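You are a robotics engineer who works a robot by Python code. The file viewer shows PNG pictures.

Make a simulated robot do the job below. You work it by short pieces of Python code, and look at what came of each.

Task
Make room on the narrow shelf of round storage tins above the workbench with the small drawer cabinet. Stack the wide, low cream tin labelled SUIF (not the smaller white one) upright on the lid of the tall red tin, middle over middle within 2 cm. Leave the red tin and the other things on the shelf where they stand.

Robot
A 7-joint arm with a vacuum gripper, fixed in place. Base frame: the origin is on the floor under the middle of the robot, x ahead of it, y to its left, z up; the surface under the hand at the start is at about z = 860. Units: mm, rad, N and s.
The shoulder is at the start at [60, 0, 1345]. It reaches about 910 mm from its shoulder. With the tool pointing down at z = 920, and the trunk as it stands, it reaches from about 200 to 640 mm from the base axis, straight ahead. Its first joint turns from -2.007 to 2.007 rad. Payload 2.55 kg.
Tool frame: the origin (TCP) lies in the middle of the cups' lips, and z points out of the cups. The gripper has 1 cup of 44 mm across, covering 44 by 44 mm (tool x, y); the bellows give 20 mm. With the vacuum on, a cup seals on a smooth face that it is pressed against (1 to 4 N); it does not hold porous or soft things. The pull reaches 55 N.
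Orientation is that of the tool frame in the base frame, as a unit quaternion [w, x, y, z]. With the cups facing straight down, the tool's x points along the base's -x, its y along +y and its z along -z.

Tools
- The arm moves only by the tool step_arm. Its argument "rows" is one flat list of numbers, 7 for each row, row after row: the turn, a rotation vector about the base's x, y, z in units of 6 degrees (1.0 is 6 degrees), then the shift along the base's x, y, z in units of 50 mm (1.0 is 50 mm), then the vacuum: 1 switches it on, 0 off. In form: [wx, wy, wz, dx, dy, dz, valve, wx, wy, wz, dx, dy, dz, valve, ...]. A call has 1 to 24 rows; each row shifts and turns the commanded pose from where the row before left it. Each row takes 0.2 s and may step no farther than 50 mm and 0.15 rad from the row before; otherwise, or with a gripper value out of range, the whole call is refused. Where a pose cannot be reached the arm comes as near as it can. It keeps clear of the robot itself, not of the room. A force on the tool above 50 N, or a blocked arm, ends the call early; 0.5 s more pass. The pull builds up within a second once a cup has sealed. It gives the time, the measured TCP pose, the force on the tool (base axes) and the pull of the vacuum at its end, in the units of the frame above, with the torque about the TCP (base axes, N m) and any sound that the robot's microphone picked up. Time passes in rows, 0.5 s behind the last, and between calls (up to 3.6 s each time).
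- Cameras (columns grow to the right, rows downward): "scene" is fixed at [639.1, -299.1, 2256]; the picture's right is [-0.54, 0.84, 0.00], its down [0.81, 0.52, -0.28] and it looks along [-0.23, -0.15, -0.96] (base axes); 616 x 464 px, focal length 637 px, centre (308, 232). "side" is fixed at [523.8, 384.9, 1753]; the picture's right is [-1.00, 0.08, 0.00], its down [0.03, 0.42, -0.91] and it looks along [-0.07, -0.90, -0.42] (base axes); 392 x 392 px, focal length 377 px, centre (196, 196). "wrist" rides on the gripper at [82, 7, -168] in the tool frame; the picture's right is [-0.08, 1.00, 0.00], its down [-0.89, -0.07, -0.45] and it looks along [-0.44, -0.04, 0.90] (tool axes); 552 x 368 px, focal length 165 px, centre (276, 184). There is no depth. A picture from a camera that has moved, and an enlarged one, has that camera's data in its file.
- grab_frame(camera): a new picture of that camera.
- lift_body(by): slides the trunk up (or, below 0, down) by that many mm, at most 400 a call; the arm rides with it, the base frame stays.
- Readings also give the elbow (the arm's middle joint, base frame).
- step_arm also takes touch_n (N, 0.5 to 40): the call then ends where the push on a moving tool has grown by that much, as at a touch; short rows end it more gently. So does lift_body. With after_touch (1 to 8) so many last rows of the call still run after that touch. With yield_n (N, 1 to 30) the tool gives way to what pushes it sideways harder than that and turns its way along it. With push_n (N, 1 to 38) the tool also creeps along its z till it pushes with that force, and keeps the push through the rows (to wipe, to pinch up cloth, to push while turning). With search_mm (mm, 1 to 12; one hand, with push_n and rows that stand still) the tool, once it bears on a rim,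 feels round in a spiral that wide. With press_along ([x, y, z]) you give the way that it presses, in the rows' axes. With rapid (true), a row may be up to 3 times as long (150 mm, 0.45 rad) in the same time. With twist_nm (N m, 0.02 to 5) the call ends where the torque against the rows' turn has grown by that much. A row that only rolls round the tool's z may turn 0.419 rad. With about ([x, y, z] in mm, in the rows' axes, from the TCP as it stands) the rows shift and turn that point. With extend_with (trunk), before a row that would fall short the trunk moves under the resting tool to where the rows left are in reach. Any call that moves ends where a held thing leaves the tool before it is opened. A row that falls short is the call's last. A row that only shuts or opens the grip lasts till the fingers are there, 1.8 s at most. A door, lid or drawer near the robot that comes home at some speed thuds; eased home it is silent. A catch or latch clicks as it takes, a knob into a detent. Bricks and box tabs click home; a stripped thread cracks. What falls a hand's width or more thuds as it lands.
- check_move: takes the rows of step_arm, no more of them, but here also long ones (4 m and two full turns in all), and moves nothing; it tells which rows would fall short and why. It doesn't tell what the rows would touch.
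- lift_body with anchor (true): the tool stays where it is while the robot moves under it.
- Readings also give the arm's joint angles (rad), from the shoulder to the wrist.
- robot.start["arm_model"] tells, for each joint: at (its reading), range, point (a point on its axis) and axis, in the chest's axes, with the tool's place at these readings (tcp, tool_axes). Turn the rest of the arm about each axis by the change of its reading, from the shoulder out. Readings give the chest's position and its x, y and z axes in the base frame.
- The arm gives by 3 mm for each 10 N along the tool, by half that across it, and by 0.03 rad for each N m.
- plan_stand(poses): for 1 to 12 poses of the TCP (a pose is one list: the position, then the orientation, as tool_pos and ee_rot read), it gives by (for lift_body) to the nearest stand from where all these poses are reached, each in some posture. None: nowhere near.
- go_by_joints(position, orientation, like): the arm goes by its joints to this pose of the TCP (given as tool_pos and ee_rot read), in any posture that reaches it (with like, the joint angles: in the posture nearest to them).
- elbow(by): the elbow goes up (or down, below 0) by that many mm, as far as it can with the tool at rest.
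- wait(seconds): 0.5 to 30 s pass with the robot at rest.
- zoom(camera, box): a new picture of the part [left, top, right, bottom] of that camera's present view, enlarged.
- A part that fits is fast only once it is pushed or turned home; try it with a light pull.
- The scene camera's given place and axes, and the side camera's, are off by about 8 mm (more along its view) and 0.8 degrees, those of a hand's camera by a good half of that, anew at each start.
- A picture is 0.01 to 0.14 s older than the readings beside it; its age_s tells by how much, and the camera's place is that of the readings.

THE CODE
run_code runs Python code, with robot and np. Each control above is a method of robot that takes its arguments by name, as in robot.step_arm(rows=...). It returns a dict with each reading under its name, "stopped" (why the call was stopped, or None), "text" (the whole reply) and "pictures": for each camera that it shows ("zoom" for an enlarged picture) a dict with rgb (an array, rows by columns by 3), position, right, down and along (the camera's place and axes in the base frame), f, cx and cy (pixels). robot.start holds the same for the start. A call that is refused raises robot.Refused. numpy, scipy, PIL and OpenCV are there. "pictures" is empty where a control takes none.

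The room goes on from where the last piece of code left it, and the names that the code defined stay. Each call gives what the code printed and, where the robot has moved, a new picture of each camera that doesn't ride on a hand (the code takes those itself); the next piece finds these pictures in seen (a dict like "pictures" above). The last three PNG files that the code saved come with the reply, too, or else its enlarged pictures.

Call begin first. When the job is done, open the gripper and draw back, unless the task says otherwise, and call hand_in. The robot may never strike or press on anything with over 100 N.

Request:
begin()

```text
The code runs in /workdir/runs/start0.
time_s: 0.0
tool_pos: [425.6, -100.2, 1207.8]
ee_rot: [0.0, 0.001, 1.0, -0.001]
force: [0.2, 0.0, -0.3]
moment: [0.02, 0.02, 0.0]
pull: 0.1
joint angles: [0.267, 0.159, 0.127, 1.918, 0.0, 0.937, -0.269]
elbow: [159.4, -27.4, 1641.3]
trunk travel left (down, up): [-897.0, 93.0]
chest position: [0.5, 0.7, 1344.8]
chest axes: [[1.0, 0.0, -0.0005], [0.0, 1.0, -0.0007], [0.0005, 0.0007, 1.0]]
at 0 s; pictures: scene, side
```

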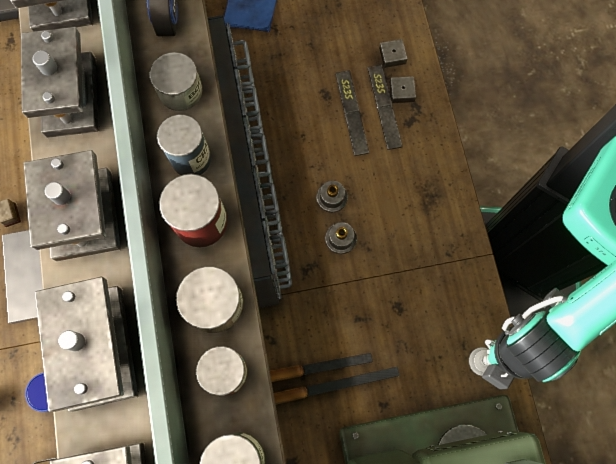

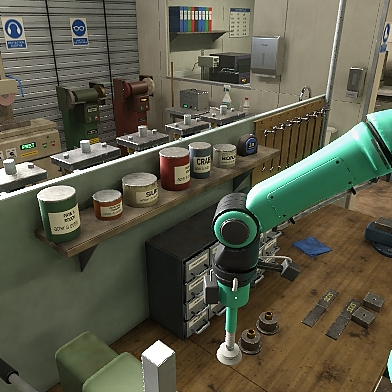

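```python
from PIL import Image
print(robot.start.keys())
print(robot.start['arm_model'])
for k,v in robot.start['pictures'].items():
    print(k,{a:b for a,b in v.items() if a!='rgb'})
z=robot.zoom(camera='side',box=[20,120,280,260]); Image.fromarray(z['pictures']['zoom']['rgb']).save('z1.png')
print({a:b for a,b in z['pictures']['zoom'].items() if a!='rgb'}, z['pictures']['zoom']['rgb'].shape)
z=robot.zoom(camera='scene',box=[110,150,310,420]); Image.fromarray(z['pictures']['zoom']['rgb']).save('z2.png')
w=robot.grab_frame(camera='wrist'); Image.fromarray(w['pictures']['wrist']['rgb']).save('w.png')
print(w['text'])
```

```text
dict_keys(['stopped', 'text', 'time_s', 'tool_pos', 'ee_rot', 'force', 'moment', 'pull', 'joint angles', 'elbow', 'trunk travel left (down, up)', 'chest position', 'chest axes', 'pictures', 'arm_model'])
{'at': [0.26791, 0.1583, 0.12706, 1.91881, 0.0, 0.93742, -0.26791], 'range': [[-1.95477, 1.95477], [-0.31416, 2.70526], [-0.45379, 1.65806], [0.03491, 2.56563], [-2.86234, 2.86234], [-2.00713, 0.95993], [-3.00197, 3.00197]], 'point': [[59.4, -0.9, -99.8], [59.3, -1.0, 0.2], [83.1, -7.6, 155.2], [158.7, -28.5, 295.6], [257.8, -55.7, 264.6], [425.0, -101.5, 137.3], [425.0, -101.4, 67.3]], 'axis': [[0.0005, 0.0007, -1.0], [0.2647, 0.9643, 0.0008], [0.2647, 0.9643, 0.0008], [0.2647, 0.9643, 0.0008], [0.7776, -0.2129, -0.5917], [0.2647, 0.9643, 0.0008], [0.0005, 0.0007, -1.0]], 'slides': [False, False, False, False, False, False, False], 'tcp': [425.2, -101.3, -135.7], 'tool_axes': [[-1.0, -0.0001, -0.0005], [-0.0001, 1.0, 0.0007], [0.0005, 0.0007, -1.0]]}
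scene {'position': array([ 639.1, -299.1, 2256. ]), 'right': array([-0.5441,  0.839 ,  0.    ]), 'down': array([ 0.8062,  0.5229, -0.2768]), 'along': array([-0.2322, -0.1506, -0.9609]), 'f': 637.4, 'cx': 308.0, 'cy': 232.0, 'age_s': 0.022}
wrist {'position': array([ 344. ,  -92.1, 1378.3]), 'right': array([ 7.72e-02,  9.97e-01, -9.00e-04]), 'down': array([ 0.8931, -0.0688,  0.4446]), 'along': array([ 0.4432, -0.0351, -0.8958]), 'f': 165.4, 'cx': 276.0, 'cy': 184.0, 'age_s': 0.05}
side {'position': array([ 523.8,  384.9, 1753. ]), 'right': array([-0.9971,  0.0766,  0.    ]), 'down': array([ 0.0325,  0.4236, -0.9053]), 'along': array([-0.0693, -0.9026, -0.4249]), 'f': 376.6, 'cx': 196.0, 'cy': 196.0, 'age_s': 0.028}
{'position': array([ 523.8,  384.9, 1753. ]), 'right': array([-0.9971,  0.0766,  0.    ]), 'down': array([ 0.0325,  0.4236, -0.9053]), 'along': array([-0.0693, -0.9026, -0.4249]), 'f': 567.7, 'cx': 265.4, 'cy': 205.0, 'age_s': 0.028} (392, 392, 3)
taken
at 0 s; pictures: z1.png, z2.png, w.png
```

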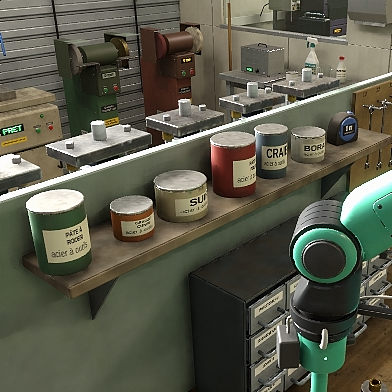

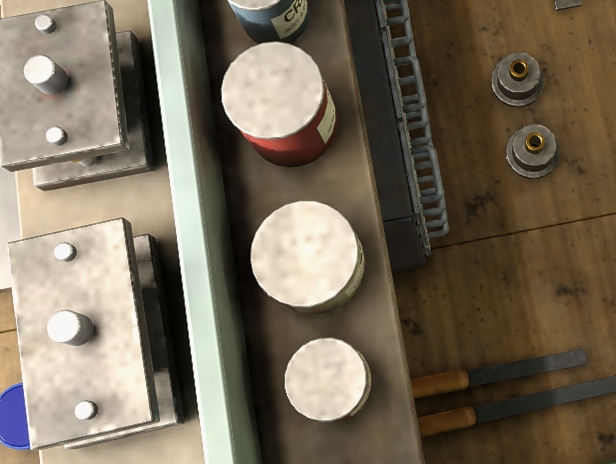

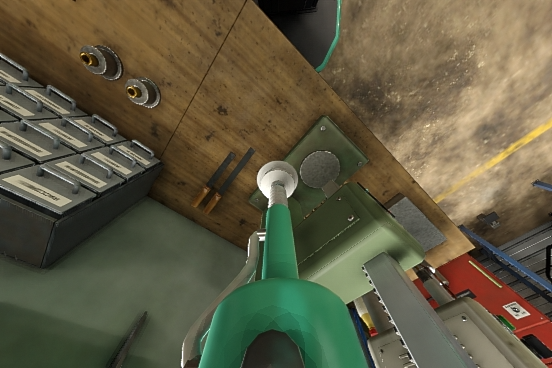

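```python
def zoom(cam,box,name):
    z=robot.zoom(camera=cam,box=box)['pictures']['zoom']; Image.fromarray(z['rgb']).save(name); return z
zs=zoom('side',[112,135,202,225],'z1.png')
zc=zoom('scene',[120,160,290,345],'z2.png')
zs2=zoom('side',[175,125,265,215],'z3.png')
for z in (zs,zc): print({a:b for a,b in z.items() if a!='rgb'}, z['rgb'].shape)
```

```text
{'position': array([ 523.8,  384.9, 1753. ]), 'right': array([-0.9971,  0.0766,  0.    ]), 'down': array([ 0.0325,  0.4236, -0.9053]), 'along': array([-0.0693, -0.9026, -0.4249]), 'f': 1640.1, 'cx': 365.9, 'cy': 265.7, 'age_s': 0.028} (392, 392, 3)
{'position': array([ 639.1, -299.1, 2256. ]), 'right': array([-0.5441,  0.839 ,  0.    ]), 'down': array([ 0.8062,  0.5229, -0.2768]), 'along': array([-0.2322, -0.1506, -0.9609]), 'f': 1598.7, 'cx': 566.3, 'cy': 180.6, 'age_s': 0.022} (464, 616, 3)
at 0 s; pictures: z1.png, z2.png, z3.png
```

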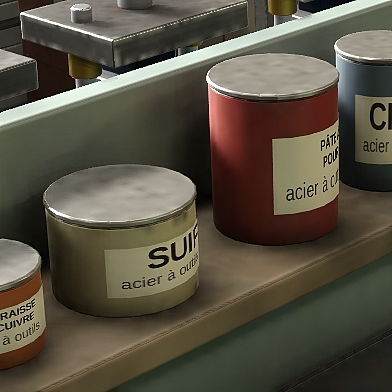

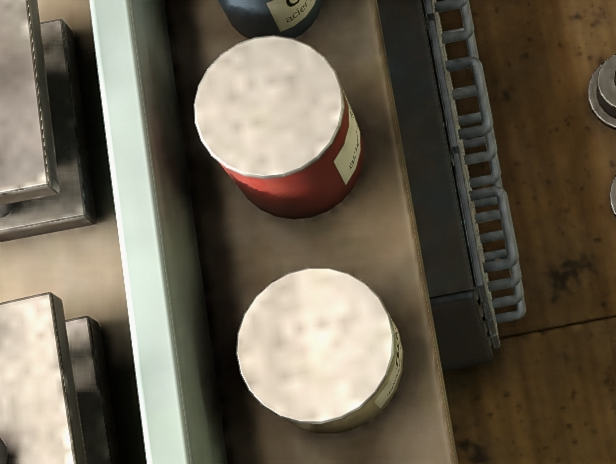

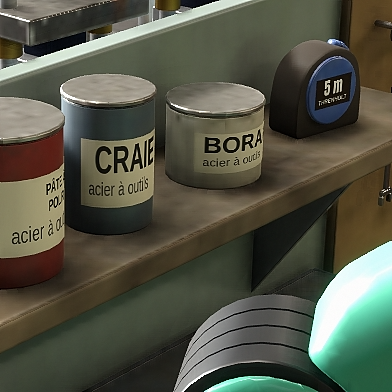

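```python
def ray(c,u,v):
    d=c['along']+c['right']*(u-c['cx'])/c['f']+c['down']*(v-c['cy'])/c['f']
    return np.array(c['position'],float),d/np.linalg.norm(d)
def tri(*rs):
    A=np.zeros((3,3));b=np.zeros(3)
    for o,d in rs:
        M=np.eye(3)-np.outer(d,d);A+=M;b+=M@o
    p=np.linalg.solve(A,b)
    return p,[np.linalg.norm(np.cross(p-o,d)) for o,d in rs]
def proj(c,p):
    q=np.array(p)-c['position']; z=q@c['along']
    return np.array([c['cx']+c['f']*(q@c['right'])/z,c['cy']+c['f']*(q@c['down'])/z])
def onz(c,u,v,z):
    o,d=ray(c,u,v); return o+d*(z-o[2])/d[2]
S,e=tri(ray(zs,120,191),ray(zc,315.5,345));print(S,e)
R,e=tri(ray(zs,272,75),ray(zc,269.5,106));print(R,e)
for P,w,w2 in((S,152,156),(R,132,149)):
    print(w/zs['f']*((P-zs['position'])@zs['along']), w2/zc['f']*((P-zc['position'])@zc['along']))
# scene tool tip check
sc=robot.start['pictures']['scene']; sd=robot.start['pictures']['side']
print(proj(sc,robot.start['tool_pos']),proj(sd,robot.start['tool_pos']))
a=zoom('scene',[440,320,540,410],'z1.png');b=zoom('side',[195,310,265,380],'z2.png')
print(proj(a,robot.start['tool_pos']),proj(b,robot.start['tool_pos']))
```

```text
[ 590.70817162 -497.69683747 1391.27353549] [np.float64(7.5347164833132165), np.float64(7.534716483313112)]
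[ 499.91466837 -586.43290715 1429.93168209] [np.float64(7.7995757806004455), np.float64(7.799575780600521)]
87.64422723313002 85.0950800399954
81.74262082521273 81.02500297605282
[483.69631695 369.81890504] [229.8319008  354.63900244]
[275.52559893 256.84359229] [195.04427088 249.91101527]
at 0 s; pictures: z1.png, z2.png
```

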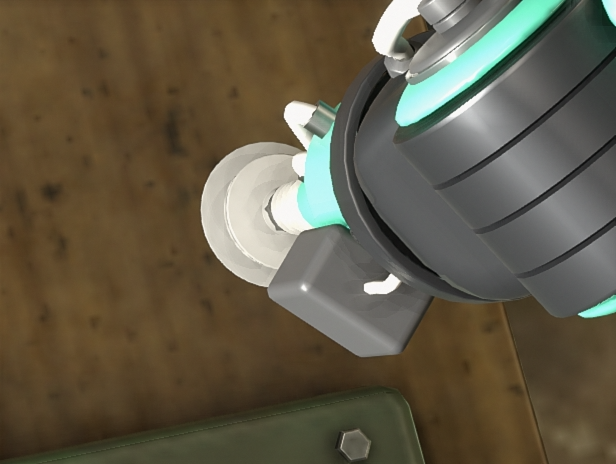

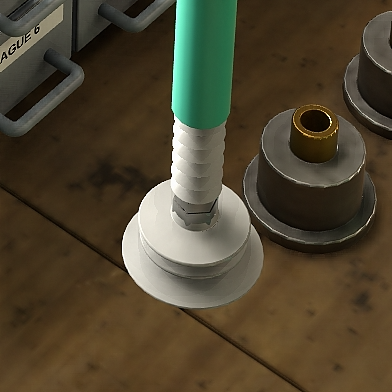

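```python
from scipy.spatial.transform import Rotation as Rot
def q2R(q): return Rot.from_quat([q[1],q[2],q[3],q[0]])
def R2q(r):
    x,y,z,w=r.as_quat(); return [float(w),float(x),float(y),float(z)]
Rdown=q2R([0,0,1,0])
def ori(az,tilt,roll=0):
    # az: azimuth deg, tilt: 0 down, 90 horizontal outward
    return Rot.from_euler('z',az,degrees=True)*Rot.from_euler('y',-tilt,degrees=True)*Rdown*Rot.from_euler('z',roll,degrees=True)
print(ori(-45,90).as_matrix().round(2))
for t in (0,10,20,30,40,50):
    for nm,p in (('S',S),('R',R+[0,0,65])):
        az=np.degrees(np.arctan2(p[1],p[0]-60))
        r=robot.plan_stand(poses=[list(map(float,p))+R2q(ori(az,t))])
        print(t,nm,r['text'])
for roll in (0,90,170,-170):
    r=robot.plan_stand(poses=[[560,-467,1362]+R2q(ori(-45,90,roll)),[470,-555,1480]+R2q(ori(-45,90,roll)),[450,-360,1400]+R2q(ori(-45,90,roll))]);print(roll,r['text'])
```

```text
[[-0.    0.71  0.71]
 [ 0.    0.71 -0.71]
 [-1.    0.   -0.  ]]
0 S by: None
0 R by: None
10 S by: None
10 R by: None
20 S by: None
20 R by: None
30 S by: None
30 R by: None
40 S by: None
40 R by: None
50 S by: 0.0
50 R by: None
0 by: 0.0
90 by: 0.0
170 by: 0.0
-170 by: 0.0
at 0 s; pictures: scene, side
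```

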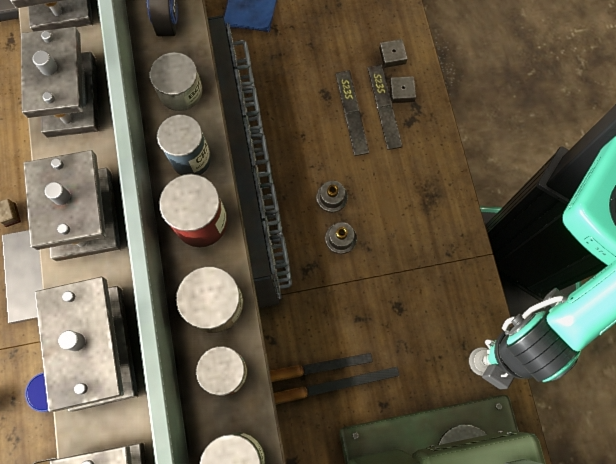

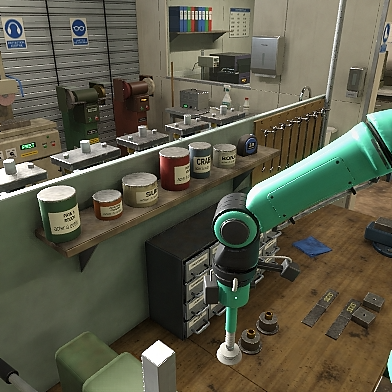

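```python
state={'p':np.array(robot.start['tool_pos'],float),'R':q2R(robot.start['ee_rot']),'v':0}
def upd(r):
    state['p']=np.array(r['tool_pos'],float); state['R']=q2R(r['ee_rot']); state['last']=r; return r
def mkrows(p0,R0,p1,R1,v,step=30,astep=0.1,n=None):
    dp=np.array(p1,float)-p0; rv=(R1*R0.inv()).as_rotvec()
    if n is None: n=max(1,int(np.ceil(max(np.linalg.norm(dp)/step,np.linalg.norm(rv)/astep))))
    row=list(rv/n/np.radians(6))+list(dp/n/50)+[v]
    return [float(x) for x in row]*n
def show(r):
    print({k:r.get(k) for k in ('stopped','time_s','tool_pos','ee_rot','force','moment','pull','joint angles','elbow','chest position')})
def pol(rad,az,z): return np.array([60+rad*np.cos(np.radians(az)),rad*np.sin(np.radians(az)),z])
def move(p1,R1=None,step=30,astep=0.1,n=None,check=True,**kw):
    if R1 is None: R1=state['R']
    rows=mkrows(state['p'],state['R'],p1,R1,state['v'],step,astep,n)
    assert len(rows)<=24*7,len(rows)/7
    r=robot.step_arm(rows=rows,**kw); upd(r); return r
r1=mkrows(state['p'],state['R'],pol(370,-45,1220),ori(-45,0),0)
r2=mkrows(pol(370,-45,1220),ori(-45,0),pol(580,-45,1420),ori(-45,90),0,astep=0.12)
print(len(r1)/7,len(r2)/7)
print(robot.check_move(rows=r1+r2)['text'])
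```

```text
8.0 14.0
every row is in reach
at 0 s; pictures: scene, side
```

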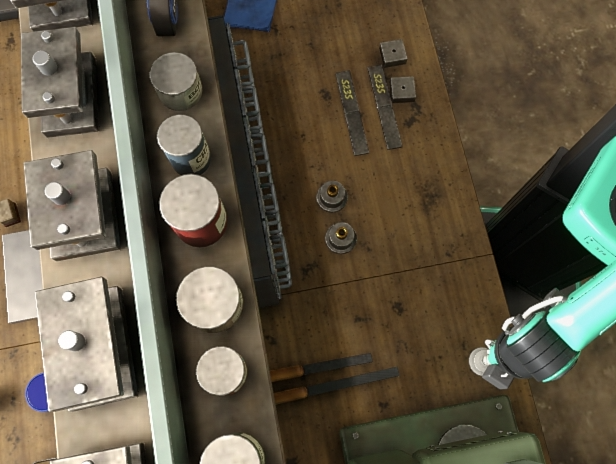

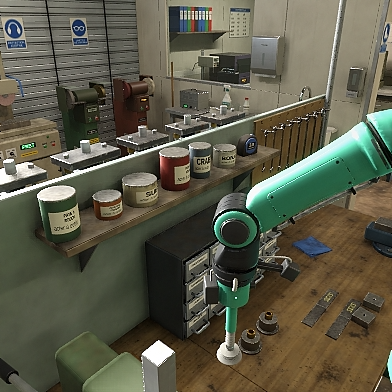

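```python
show(upd(robot.step_arm(rows=r1)))
show(upd(robot.step_arm(rows=r2)))
def wrist(name='w.png',scale=2):
    w=robot.grab_frame(camera='wrist')['pictures']['wrist']
    im=Image.fromarray(w['rgb']); im.resize((im.width*scale,im.height*scale),Image.LANCZOS).save(name); return w
w1=wrist()
```

```text
{'stopped': None, 'time_s': 2.1, 'tool_pos': [319.8, -261.5, 1220.0], 'ee_rot': [0.001, 0.38, 0.925, 0.002], 'force': [-0.7, 0.7, 0.2], 'moment': [0.03, 0.05, 0.0], 'pull': 0.1, 'joint angles': [0.791, 0.106, 0.131, 1.941, 0.005, 0.96, -0.014], 'elbow': [122.3, -63.3, 1643.3], 'chest position': [0.2, -1.1, 1343.5]}
{'stopped': None, 'time_s': 5.8, 'tool_pos': [469.4, -411.6, 1420.0], 'ee_rot': [0.654, 0.27, 0.653, -0.27], 'force': [0.1, -0.2, 0.5], 'moment': [-0.03, 0.02, 0.0], 'pull': 0.1, 'joint angles': [0.794, -0.051, 0.393, 2.108, -0.014, -0.88, 0.009], 'elbow': [114.9, -55.4, 1637.7], 'chest position': [-0.3, 0.8, 1348.6]}
at 6 s; pictures: scene, side, w.png
```

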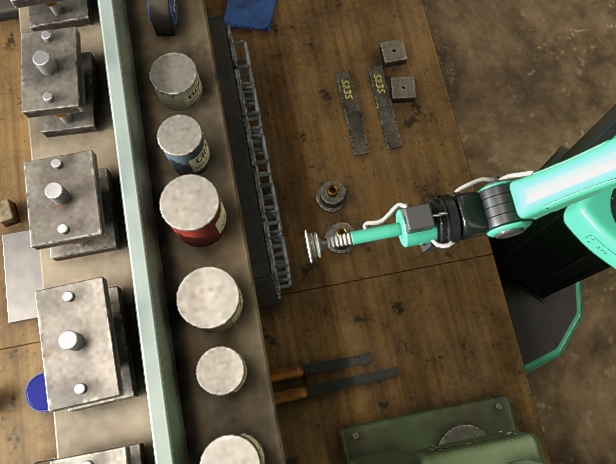

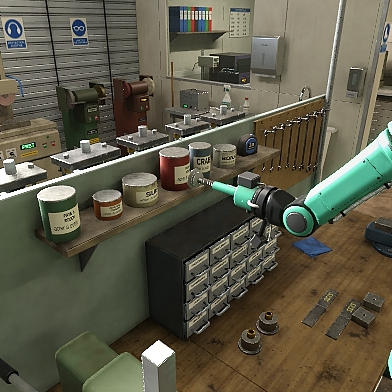

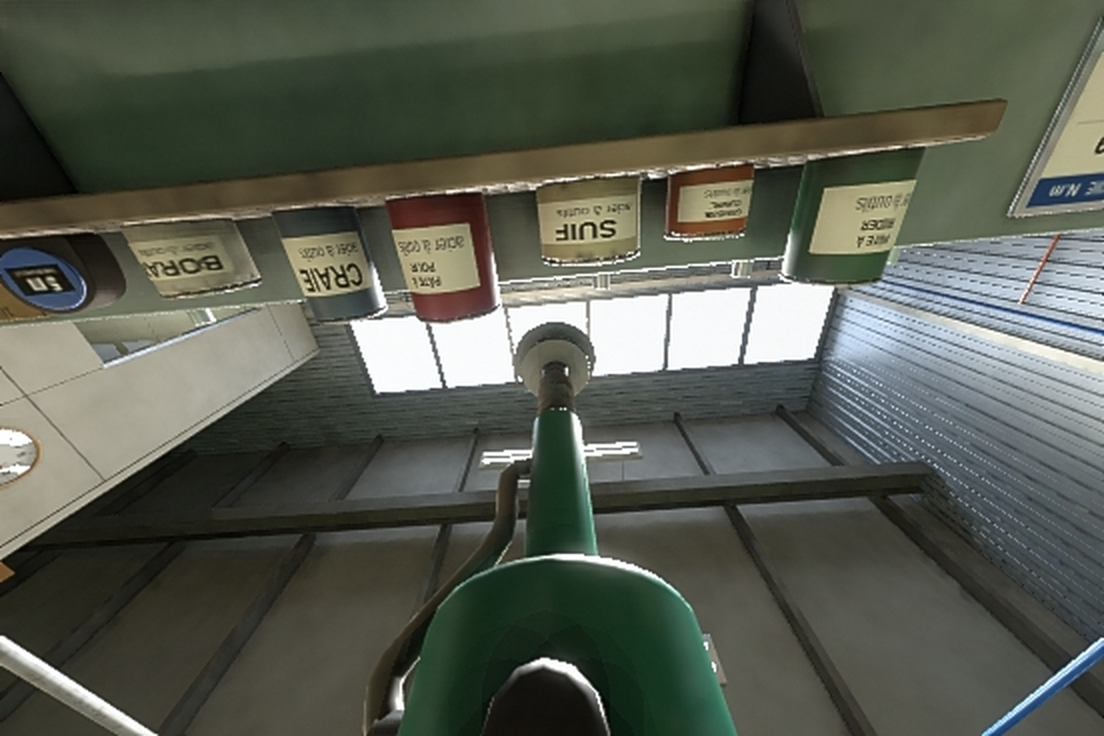

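```python
views={}
views['wA']=zoom('wrist',[180,70,340,200],'z1.png')
views['cA']=zoom('scene',[280,210,360,280],'z2.png')
views['sA']=zoom('side',[165,150,230,215],'z3.png')
poseA=(state['p'].copy(),state['R'])
for k in ('wA','cA','sA'):
    print(k,proj(views[k],state['p']),views[k]['rgb'].shape,views[k]['f'])
print(proj(views['wA'],S),proj(views['wA'],R))
print({a:b for a,b in views['wA'].items() if a!='rgb'})
```

```text
wA [320.4689788  317.73649963] (368, 552, 3) 468.1
cA [218.40621607 321.58669763] (464, 616, 3) 4225.1
sA [169.2098949  178.32621232] (392, 392, 3) 2271.0
[354.51387694 177.83892603] [175.31840947 249.96487628]
{'position': array([ 353.6, -287.1, 1337.7]), 'right': array([0.7025, 0.7074, 0.0776]), 'down': array([-0.3658,  0.2655,  0.892 ]), 'along': array([ 0.6104, -0.655 ,  0.4453]), 'f': 468.1, 'cx': 321.3, 'cy': 322.7, 'age_s': 0.027}
at 6 s; pictures: z1.png, z2.png, z3.png
```

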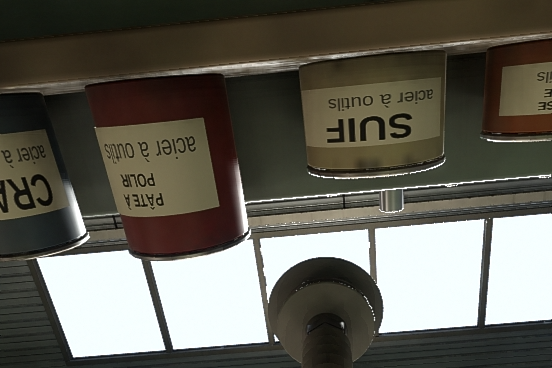

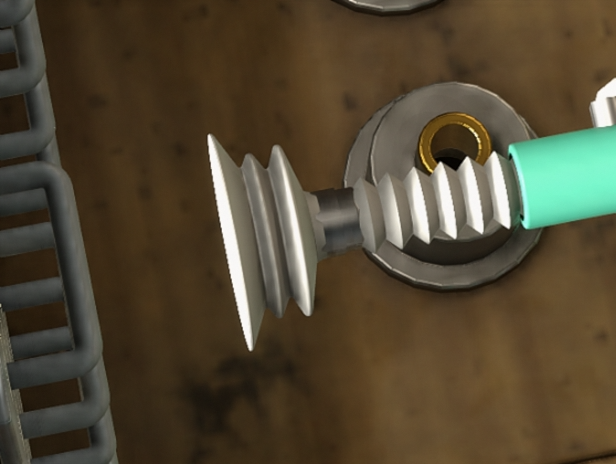

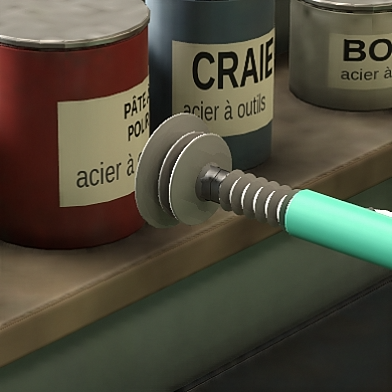

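```python
def corr(c,rot):
    d=dict(c)
    for k in('right','down','along'): d[k]=rot.apply(c[k])
    return d
def align(c,uv,P):
    o,d=ray(c,*uv); t=(P-o)/np.linalg.norm(P-o)
    ax=np.cross(d,t); return Rot.from_rotvec(ax/np.linalg.norm(ax)*np.arcsin(np.linalg.norm(ax)))
rc=align(views['cA'],(230,242),poseA[0]); rs=align(views['sA'],(175,170),poseA[0])
S1,e=tri(ray(corr(zs,rs),120,191),ray(corr(zc,rc),315.5,345));print(S1,e)
R1,e=tri(ray(corr(zs,rs),272,75),ray(corr(zc,rc),269.5,106));print(R1,e)
print(proj(views['wA'],S1),proj(views['wA'],R1))
rows=mkrows(state['p'],state['R'],pol(600,-46,1440),ori(-46,90,165),0,astep=0.14)
print(len(rows)/7,robot.check_move(rows=rows)['text'])
show(upd(robot.step_arm(rows=rows)))
w=wrist()
poseB=(state['p'].copy(),state['R'])
```

```text
[ 599.28820573 -491.6526398  1389.23323436] [np.float64(1.0326140808001198), np.float64(1.0326140807999802)]
[ 508.53065302 -580.00198812 1427.02380194] [np.float64(1.779185543261859), np.float64(1.7791855432616546)]
[369.94737075 172.89804375] [190.09771851 244.11474896]
21.0 every row is in reach
{'stopped': None, 'time_s': 10.4, 'tool_pos': [479.6, -430.7, 1441.0], 'ee_rot': [0.36, 0.682, -0.187, 0.609], 'force': [0.4, -0.4, -1.0], 'moment': [0.02, 0.02, 0.02], 'pull': 0.1, 'joint angles': [0.799, -0.035, 0.374, 2.023, 0.003, -0.792, 2.873], 'elbow': [117.9, -56.9, 1645.7], 'chest position': [0.0, 0.5, 1348.6]}
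at 10 s; pictures: scene, side, w.png
```

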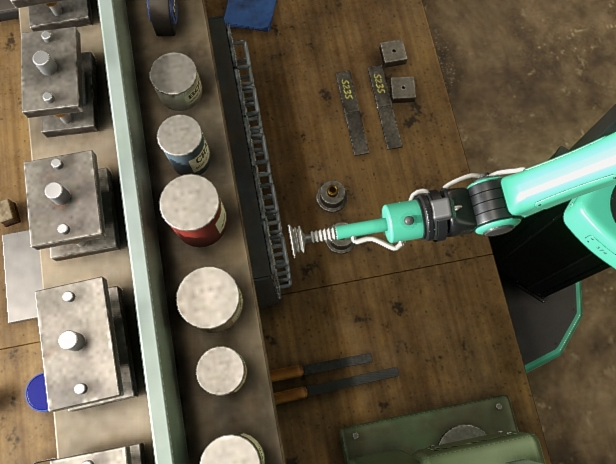

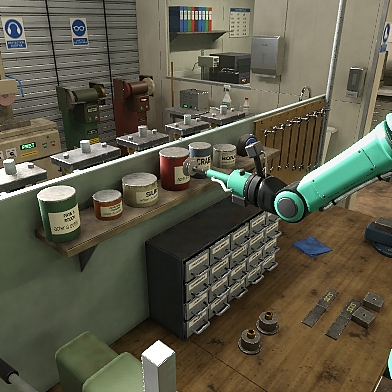

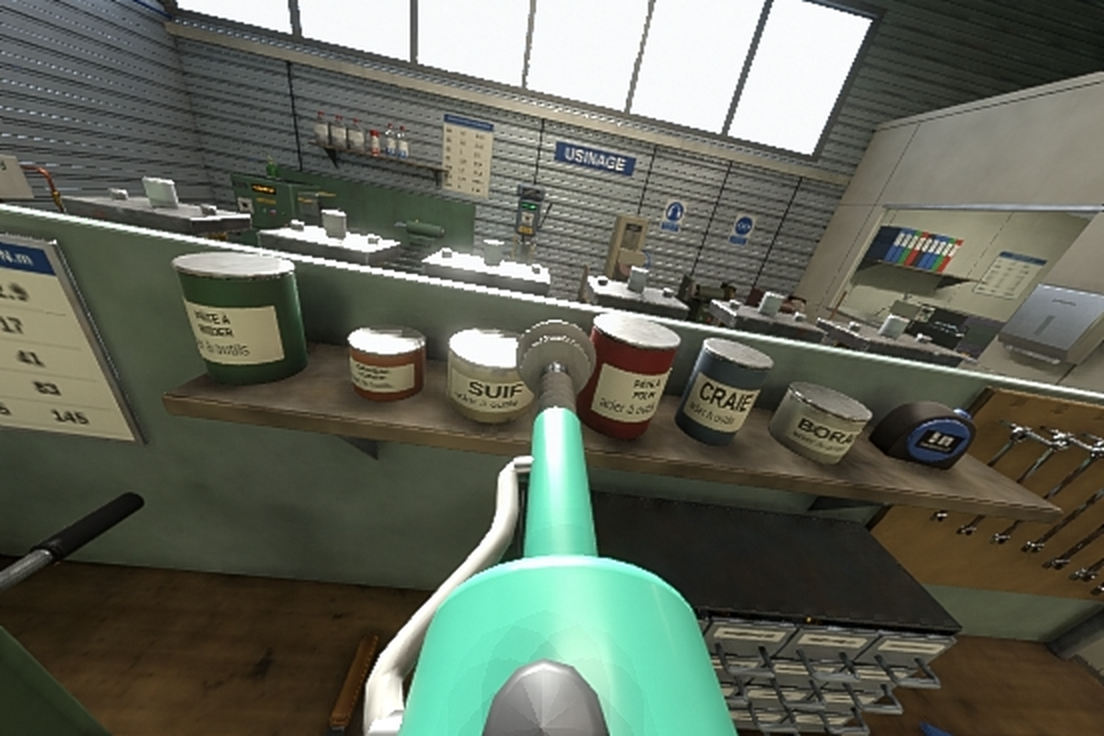

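```python
views['wB']=zoom('wrist',[210,140,350,235],'zB.png')
views['cB']=zoom('scene',[260,205,340,275],'cB.png')
views['sB']=zoom('side',[160,140,225,205],'sB.png')
for k in ('wB','cB','sB'): print(k,proj(views[k],state['p']))
print(proj(corr(views['cB'],rc),state['p']),proj(corr(views['sB'],rs),state['p']))
```

```text
wB [260.19119638 174.24698574]
cB [242.15006249 320.79159274]
sB [169.16022675 169.75431259]
[253.74765143 241.36993376] [174.85570658 161.55175862]
at 10 s; pictures: zB.png, cB.png, sB.png
```

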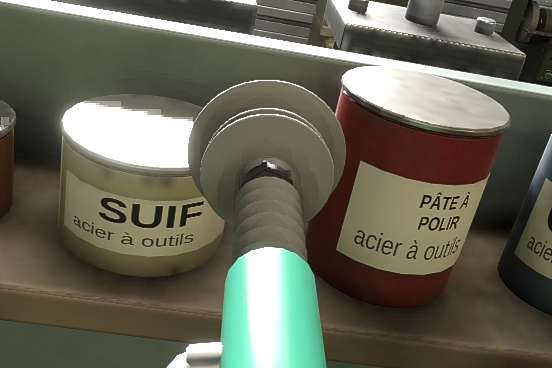

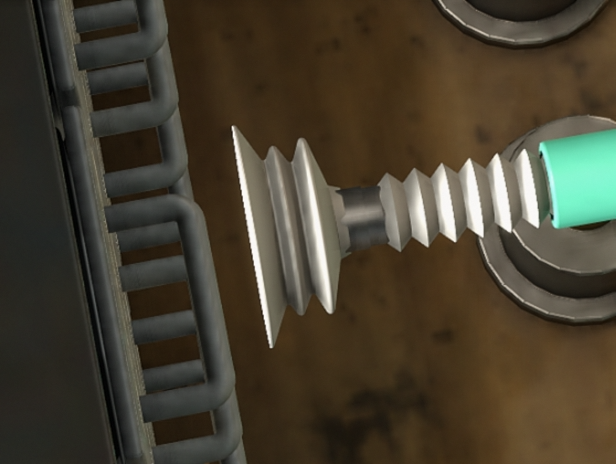

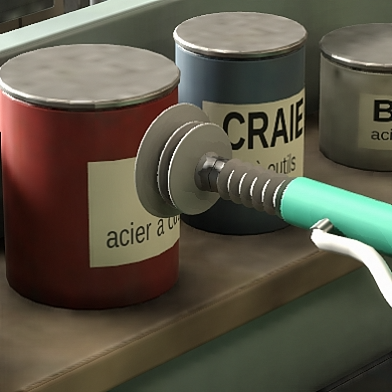

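```python
show(move(pol(610,-42.4,1362),ori(-42.4,90,165)))
poseC=(state['p'].copy(),state['R'])
views['wC']=zoom('wrist',[225,95,405,215],'zC.png')
views['cC']=zoom('scene',[255,250,335,320],'cC.png')
views['sC']=zoom('side',[120,160,200,240],'sC.png')
for k in ('wC','cC','sC'): print(k,proj(views[k],state['p']))
print(proj(corr(views['cC'],rc),state['p']),proj(corr(views['sC'],rs),state['p']))
```

```text
{'stopped': None, 'time_s': 11.4, 'tool_pos': [510.4, -411.3, 1363.5], 'ee_rot': [0.339, 0.687, -0.168, 0.621], 'force': [-0.2, 0.8, 0.2], 'moment': [0.02, 0.02, 0.01], 'pull': 0.0, 'joint angles': [0.744, 0.127, 0.485, 1.972, -0.002, -1.014, 2.885], 'elbow': [162.7, -93.1, 1612.1], 'chest position': [0.1, -0.2, 1349.0]}
wC [155.62424121 269.33840024]
cC [281.56241432 276.0117857 ]
sC [273.10609579 207.48114948]
[293.29384814 196.05791306] [277.7367905  200.83430036]
at 11 s; pictures: scene, side, zC.png, cC.png, sC.png
```

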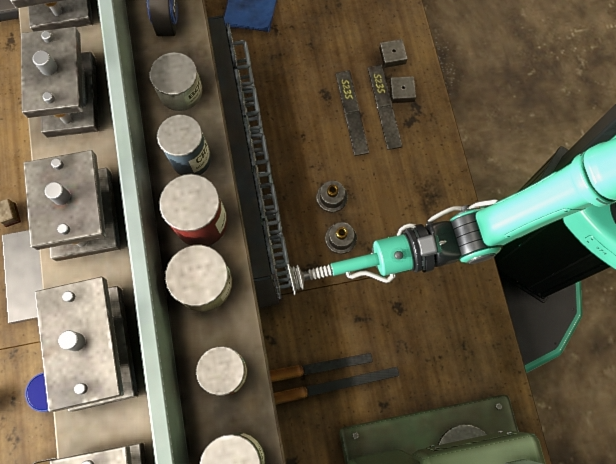

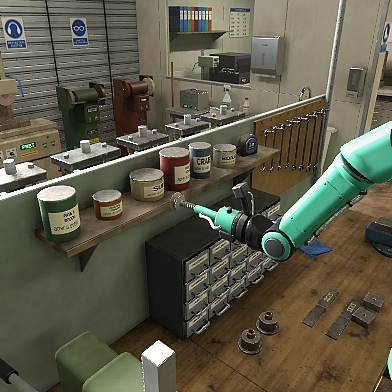

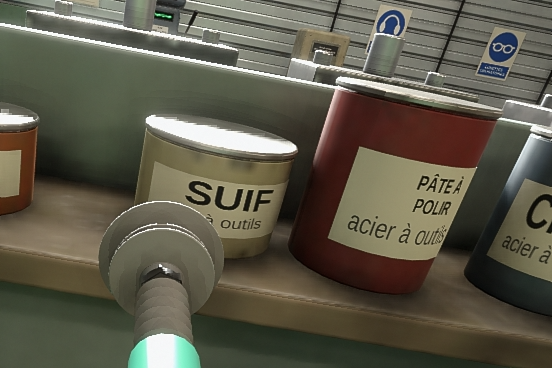

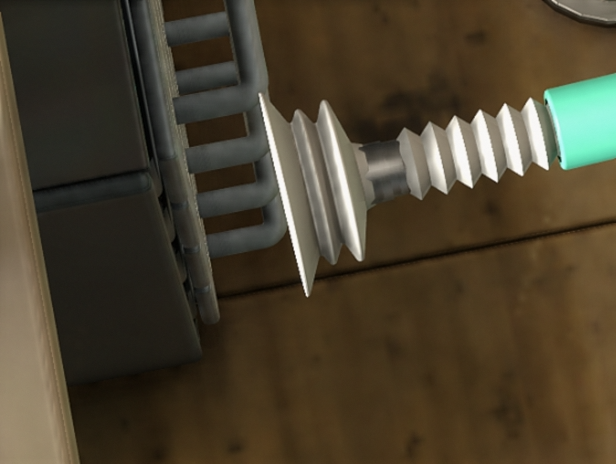

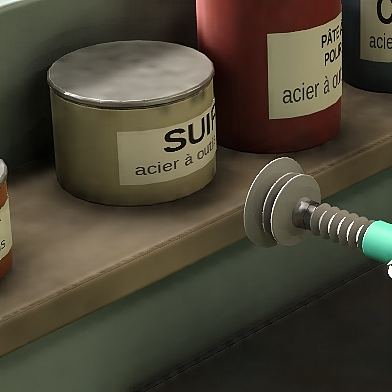

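```python
zc_a=zoom('scene',[120,160,290,345],'z2.png')
show(upd(robot.wait(seconds=3)))
zc2=zoom('scene',[120,160,290,345],'z2.png')
zs2=zoom('side',[112,135,202,225],'z1.png')
print(np.abs(zc2['rgb'].astype(int)-zc_a['rgb']).mean())
import cv2
d=cv2.GaussianBlur(np.abs(zc2['rgb'].astype(np.float32)-zc['rgb']).mean(2),(0,0),1.5)
Image.fromarray(np.clip(d*4,0,255).astype(np.uint8)).save('z3.png')
```

```text
{'stopped': None, 'time_s': 14.4, 'tool_pos': [510.6, -411.5, 1363.2], 'ee_rot': [0.339, 0.687, -0.169, 0.621], 'force': [-0.3, 0.9, 0.3], 'moment': [0.04, -0.03, -0.02], 'pull': 0.1, 'joint angles': [0.742, 0.126, 0.483, 1.972, 0.0, -1.012, 2.885], 'elbow': [165.9, -95.4, 1611.9], 'chest position': [-0.3, 0.0, 1349.0]}
1.4136963072846693
at 14 s; pictures: scene, side, z2.png, z1.png, z3.png
```

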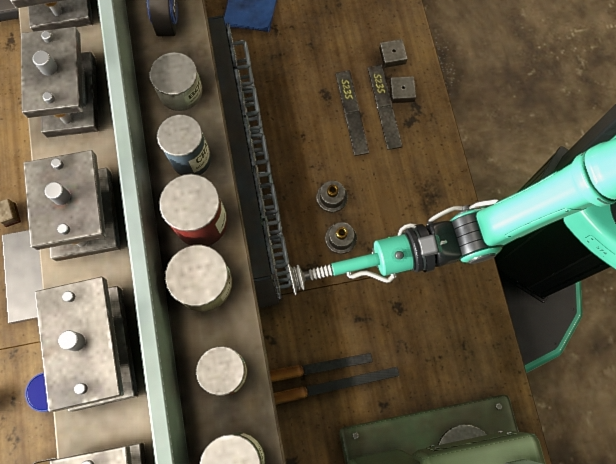

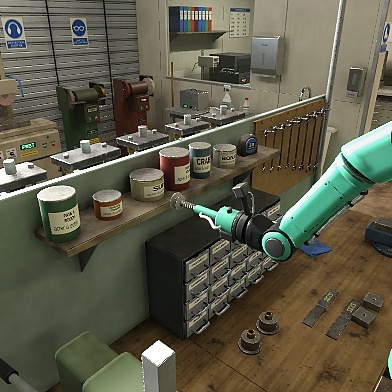

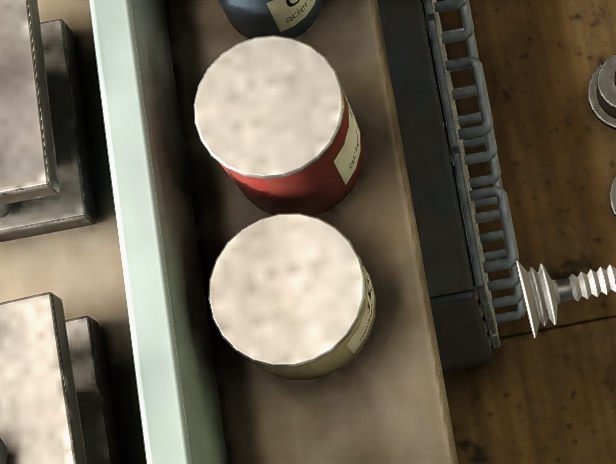

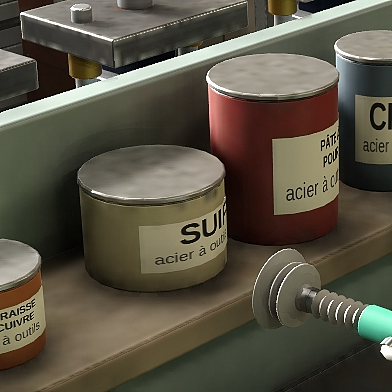

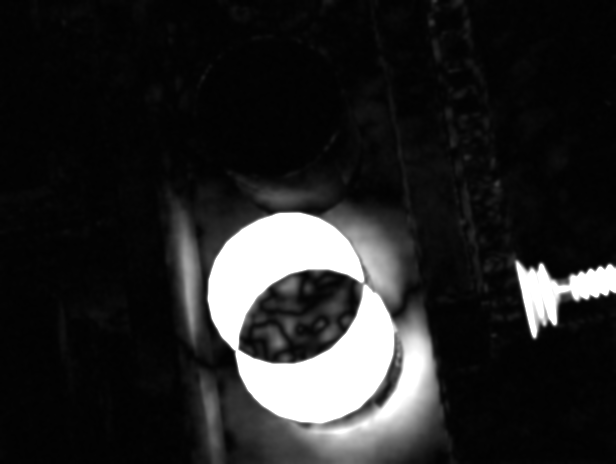

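```python
from scipy.optimize import least_squares
def camfix(c,x,pose=None):
    # x: rotvec(3, rad), shift(3) ; for wrist in tool frame
    d=dict(c); rv=np.array(x[:3]); t=np.array(x[3:6])
    if pose is not None: rv=pose[1].apply(rv); t=pose[1].apply(t)
    r=Rot.from_rotvec(rv)
    for k in('right','down','along'): d[k]=r.apply(c[k])
    d['position']=np.array(c['position'])+t; return d
def projN(c,P):
    q=np.array(P)-c['position']; z=q@c['along']
    return np.stack([c['cx']+c['f']*(q@c['right'])/z,c['cy']+c['f']*(q@c['down'])/z],-1)
th=np.linspace(0,2*np.pi,361)
def circ(c,r,R_=None):
    P=np.stack([np.cos(th),np.sin(th),0*th],1)*r
    if R_ is not None: P=R_.apply(P)
    return P+c
def dist_curve(C,pts):
    out=[]
    for p in pts:
        d=np.linalg.norm(C[:-1]-p,axis=1); i=d.argmin(); t=C[i+1]-C[i-1 if i>0 else -2]; t/=np.linalg.norm(t)
        v=p-C[i]; out.append(t[0]*v[1]-t[1]*v[0])
    return np.array(out)
p0=(np.array(robot.start['tool_pos']),q2R(robot.start['ee_rot']))
# (view, camera, pose, feature, points)
obs=[
 (zc2,'c',None,'St',[(209,296),(287,214),(364,285),(288,364),(232,236),(341,233),(232,344),(343,340)]),
 (zc2,'c',None,'Rt',[(195,112),(272,37),(344,100),(268,176),(216,58),(320,54),(218,158),(323,153)]),
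 (zc2,'c',None,'Sb',[(304,379),(345,366)]),
 (zc,'c',None,'Rb',[(300,218),(338,203),(265,210)]),
 (zs2,'s',None,'St',[(77,173),(152,145),(225,168),(150,198),(110,150),(195,151)]),
 (zs2,'s',None,'Rt',[(206,76),(272,54),(338,73),(272,97)]),
 (zs2,'s',None,'Sb',[(158,292),(110,284),(205,281)]),
 (zs,'s',None,'Rb',[(278,246),(235,239),(320,237)]),
 (views['wC'],'w',poseC,'St',[(146,121),(298,150),(225,122),(218,150)]),
 (views['wC'],'w',poseC,'Rt',[(336,81),(502,113),(420,86)]),
 (views['wC'],'w',poseC,'Rb',[(370,292),(320,278),(400,292)]),
 (views['wC'],'w',poseC,'Sb',[(235,258),(260,255)]),
 (views['wB'],'w',poseB,'Rt',[(342,79),(511,120),(430,73),(425,126)]),
 (views['wB'],'w',poseB,'Rb',[(385,305),(340,290),(420,305)]),
 (views['wA'],'w',poseA,'Rt',[(190,255),(150,259),(235,243)]),
 (views['wA'],'w',poseA,'Rb',[(155,74),(110,80),(200,72)]),
 (views['wB'],'w',poseB,'cup',[(189,155),(267,80),(346,152),(212,100),(322,100)]),
 (views['wC'],'w',poseC,'cup',[(99,255),(161,201),(223,255)]),
 (views['wA'],'w',poseA,'cup',[(268,312),(325,257),(383,312)]),
 (a,'c',p0,'cupc',[(274,214)]),(views['cA'],'c',poseA,'cupc',[(230,242)]),(views['cB'],'c',poseB,'cupc',[(252,237)]),(views['cC'],'c',poseC,'cupc',[(284,194.5)]),
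 (b,'s',p0,'cup',[(122,255),(264,262),(195,308)]),
 (views['sA'],'s',poseA,'cup',[(135,185),(186,113),(160,228)]),
 (views['sB'],'s',poseB,'cup',[(134,175),(185,103),(160,218)]),
 (views['sC'],'s',poseC,'cup',[(244,215),(286,157),(265,247)]),
]
def getcam(x,v,k,pose):
    return camfix(v,x[0:6]) if k=='c' else camfix(v,x[6:12]) if k=='s' else camfix(v,x[12:18],pose)
def feat(x,f,pose):
    Sx,Sy,Sz,Sr,Rx,Ry,Rz,Rr,zb=x[18:27]
    if f=='St': return circ([Sx,Sy,Sz],Sr)
    if f=='Rt': return circ([Rx,Ry,Rz],Rr)
    if f=='Sb': return circ([Sx,Sy,zb],Sr-0.7)
    if f=='Rb': return circ([Rx,Ry,zb],Rr-0.7)
    if f=='cup': return circ(pose[0],x[27],pose[1])
def res(x,verbose=False):
    out=[]
    for v,k,pose,f,pts in obs:
        c=getcam(x,v,k,pose); pts=np.array(pts,float)
        if f=='cupc': e=(projN(c,pose[0])-pts[0]); D=np.linalg.norm(pose[0]-c['position'])
        else:
            F=feat(x,f,pose); e=dist_curve(projN(c,F),pts); D=np.linalg.norm(F.mean(0)-c['position'])
        e=e*D/c['f']
        if verbose: print(k,f,e.round(1))
        out+=list(e/0.8)
    pr=np.r_[[.012]*3,[7]*3,[.012]*3,[7]*3,[.007]*3,[4]*3]
    return np.r_[out,x[:18]/pr,(x[27]-22)/0.5]
x0=np.r_[rc.as_rotvec(),0,0,0,rs.as_rotvec(),0,0,0,np.zeros(6),585,-522,1389,43,508,-580,1427,41,1333,22]
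sol=least_squares(res,x0,x_scale=np.r_[[.001]*3,[1]*3,[.001]*3,[1]*3,[.001]*3,[1]*3,[1]*10],loss='soft_l1'); X=sol.x
np.set_printoptions(suppress=True,precision=4,linewidth=150)
res(X,True);print(X[:18].reshape(3,6));print(X[18:])
def overlay(v,k,pose,name,feats=('St','Sb','Rt','Rb'),extra=(),sc=2):
    c=getcam(X,v,k,pose); im=cv2.resize(v['rgb'],None,fx=sc,fy=sc,interpolation=cv2.INTER_CUBIC).copy()
    for F in [feat(X,f,pose) for f in feats]+list(extra):
        for p in projN(c,F)[::4]: cv2.circle(im,(int(p[0]*sc+.5),int(p[1]*sc+.5)),1,(0,255,255),-1)
    Image.fromarray(im).save(name)
overlay(views['wC'],'w',poseC,'o1.png',('St','Sb','Rt','Rb','cup'));overlay(zs2,'s',None,'o2.png');overlay(zc2,'c',None,'o3.png')
```

```text
c St [ 0.  -1.  -0.4 -0.6  0.4 -0.7 -0.6  0.3]
c Rt [ 0.  -1.1  0.3 -0.2  0.4 -0.9 -0.5  0.4]
c Sb [-0.   0.7]
c Rb [-0.3 -0.6 -0.7]
s St [ 0.2  0.1  0.4 -1.1  0.6 -1. ]
s Rt [ 0.4 -0.2 -0.2  0.6]
s Sb [ 0.4 -1.4  0.1]
s Rb [ 0.4 -0.7 -0.1]
w St [ 0.6  0.4 -0.2  0.4]
w Rt [1.8 0.6 3.2]
w Rb [ 1.   2.4 -0.8]
w Sb [-0.2  0.8]
w Rt [0.9 0.6 1.1 0.2]
w Rb [-0.7 -0.3 -0.5]
w Rt [-0.  -1.5  0. ]
w Rb [ 0.8 -0.1 -0.2]
w cup [ 0.2 -2.4 -0.2 -1.9 -1.8]
w cup [0.3 0.3 0.3]
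w cup [-0.1  1.  -0.2]
c cupc [-0.2 -0.1]
c cupc [-0.4 -0.1]
c cupc [-0.   0.3]
c cupc [0.9 0. ]
s cup [-0.2 -0.2  0. ]
s cup [0.2 0.1 0.1]
s cup [-0.  -0.3  0.3]
s cup [ 0.1  0.8 -0.3]
[[ 0.0062 -0.0127  0.0199  1.3492  5.3176 -1.0271]
 [ 0.0026  0.012   0.0015  4.5781 -3.3133 -2.703 ]
 [-0.0018 -0.012   0.0104 -2.7002 -1.8019  3.1613]]
[ 582.5674 -521.2832 1387.6679   43.0036  509.3445 -579.5017 1427.1496   40.3603 1329.7252   22.6113]
at 14 s; pictures: o1.png, o2.png, o3.png
```

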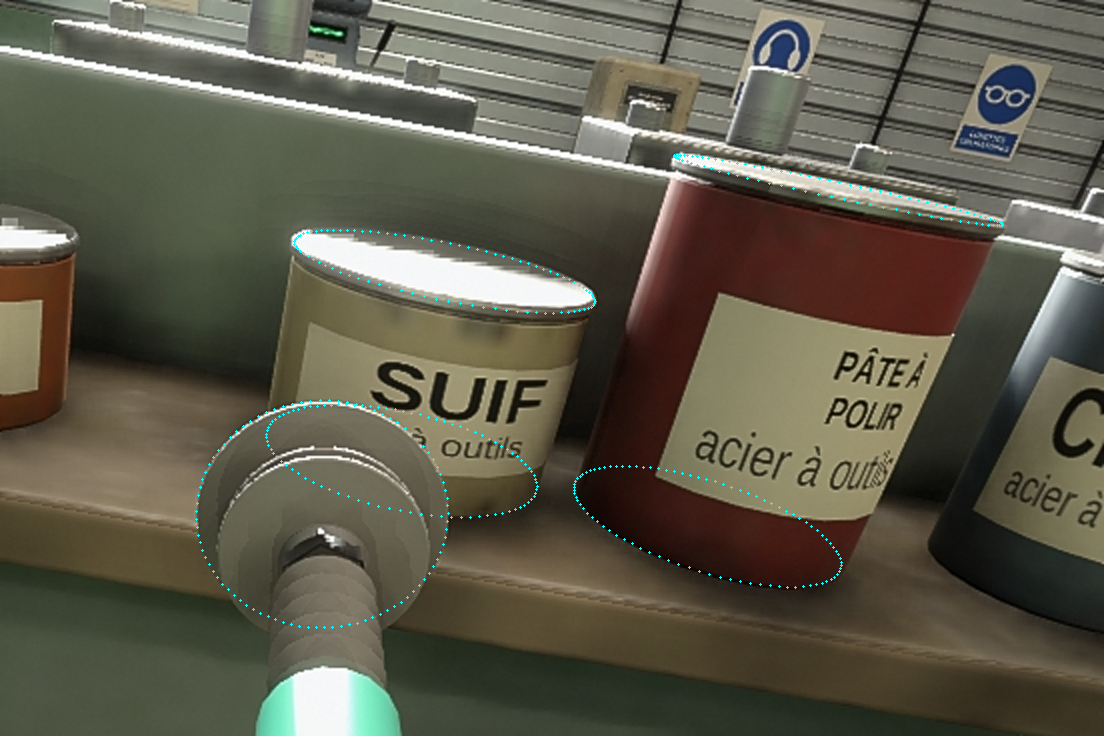

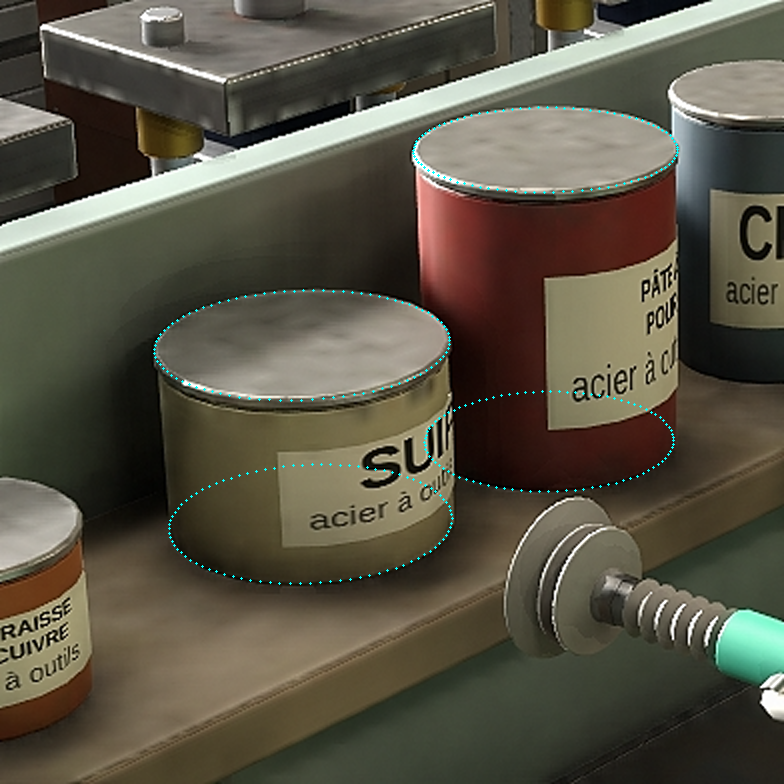

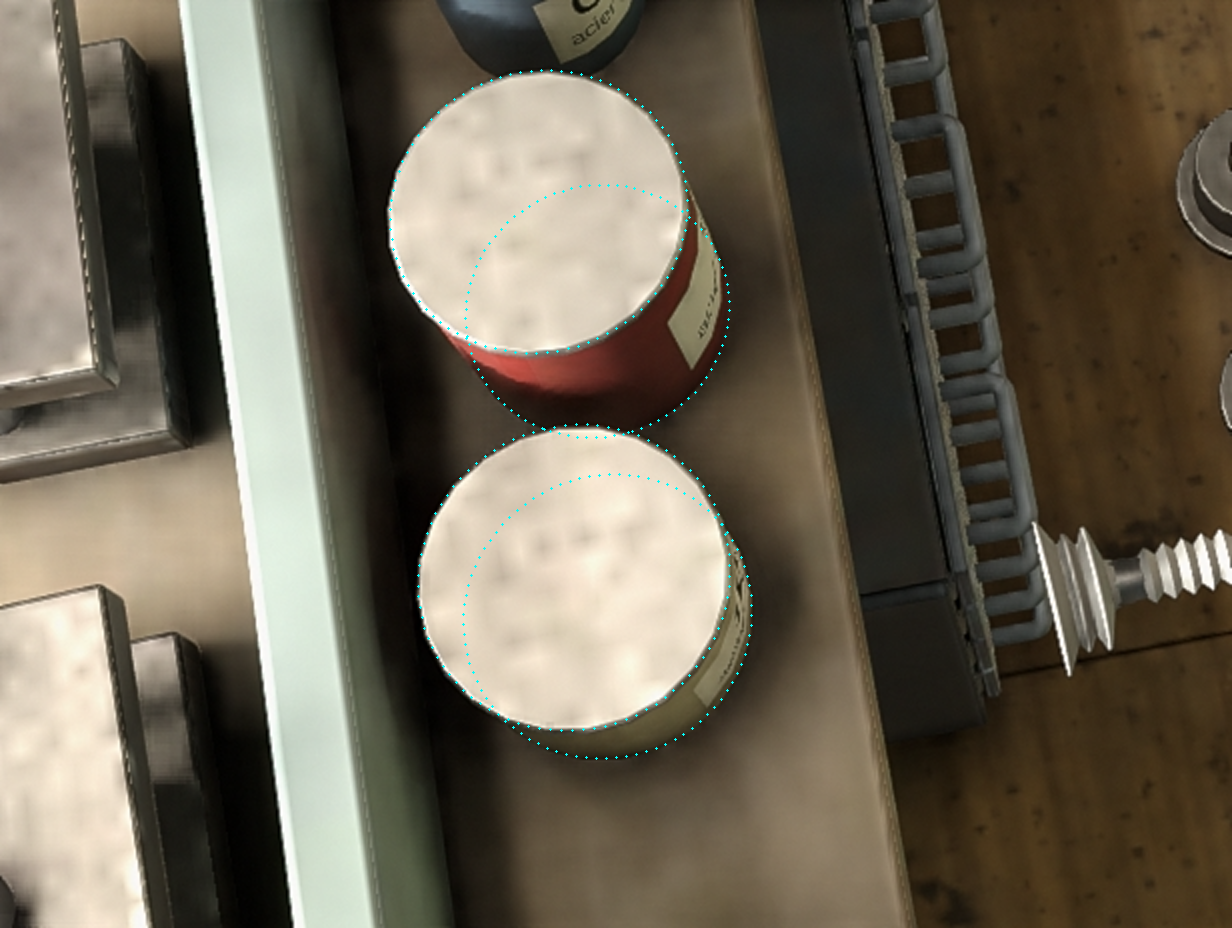

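```python
Sc=X[18:21].copy(); Rc=X[22:25].copy(); zb=X[26]
azS=np.degrees(np.arctan2(Sc[1],Sc[0]-60)); radS=np.hypot(Sc[0]-60,Sc[1]); print(azS,radS)
show(move(pol(650,azS,1358),ori(azS,90,165),step=12))
show(move(pol(radS-42.3-15,azS,1357.5),ori(azS,90,165),step=8))
show(upd(robot.wait(seconds=0.6)))
poseD=(state['p'].copy(),state['R'])
print(state['R'].apply([0,0,1]), (state['R']*ori(azS,90,165).inv()).as_rotvec())
vw=zoom('wrist',[215,120,355,215],'t.png');vs=zoom('side',[112,135,202,225],'t.png');vc=zoom('scene',[150,220,290,325],'t.png')
cupF=circ(poseD[0],22.3,poseD[1])
overlay(vw,'w',poseD,'o1.png',extra=[cupF]);overlay(vs,'s',None,'o2.png',extra=[cupF]);overlay(vc,'c',None,'o3.png',extra=[cupF])
```

```text
-44.92951116986487 738.1143593501804
{'stopped': None, 'time_s': 15.9, 'tool_pos': [519.5, -458.9, 1357.1], 'ee_rot': [0.352, 0.684, -0.182, 0.612], 'force': [-0.2, 0.5, 0.3], 'moment': [-0.02, -0.03, -0.01], 'pull': 0.0, 'joint angles': [0.785, 0.243, 0.461, 1.831, 0.0, -0.963, 2.88], 'elbow': [178.8, -120.2, 1598.8], 'chest position': [-0.2, -0.1, 1349.0]}
{'stopped': None, 'time_s': 17.8, 'tool_pos': [539.2, -480.5, 1357.2], 'ee_rot': [0.352, 0.684, -0.182, 0.612], 'force': [0.0, 0.3, 0.4], 'moment': [0.0, 0.03, 0.03], 'pull': 0.0, 'joint angles': [0.787, 0.326, 0.433, 1.723, -0.002, -0.911, 2.882], 'elbow': [189.5, -130.4, 1587.9], 'chest position': [-0.1, -0.4, 1349.0]}
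{'stopped': None, 'time_s': 18.4, 'tool_pos': [539.2, -480.5, 1357.1], 'ee_rot': [0.353, 0.684, -0.184, 0.612], 'force': [0.3, 0.5, 0.1], 'moment': [-0.01, 0.04, 0.0], 'pull': 0.1, 'joint angles': [0.787, 0.326, 0.433, 1.723, -0.002, -0.911, 2.882], 'elbow': [189.5, -130.4, 1587.9], 'chest position': [-0.0, -0.4, 1349.0]}
[ 0.7067 -0.7075 -0.0026] [ 0.0028  0.0008 -0.0018]
at 18 s; pictures: scene, side, o1.png, o2.png, o3.png
```

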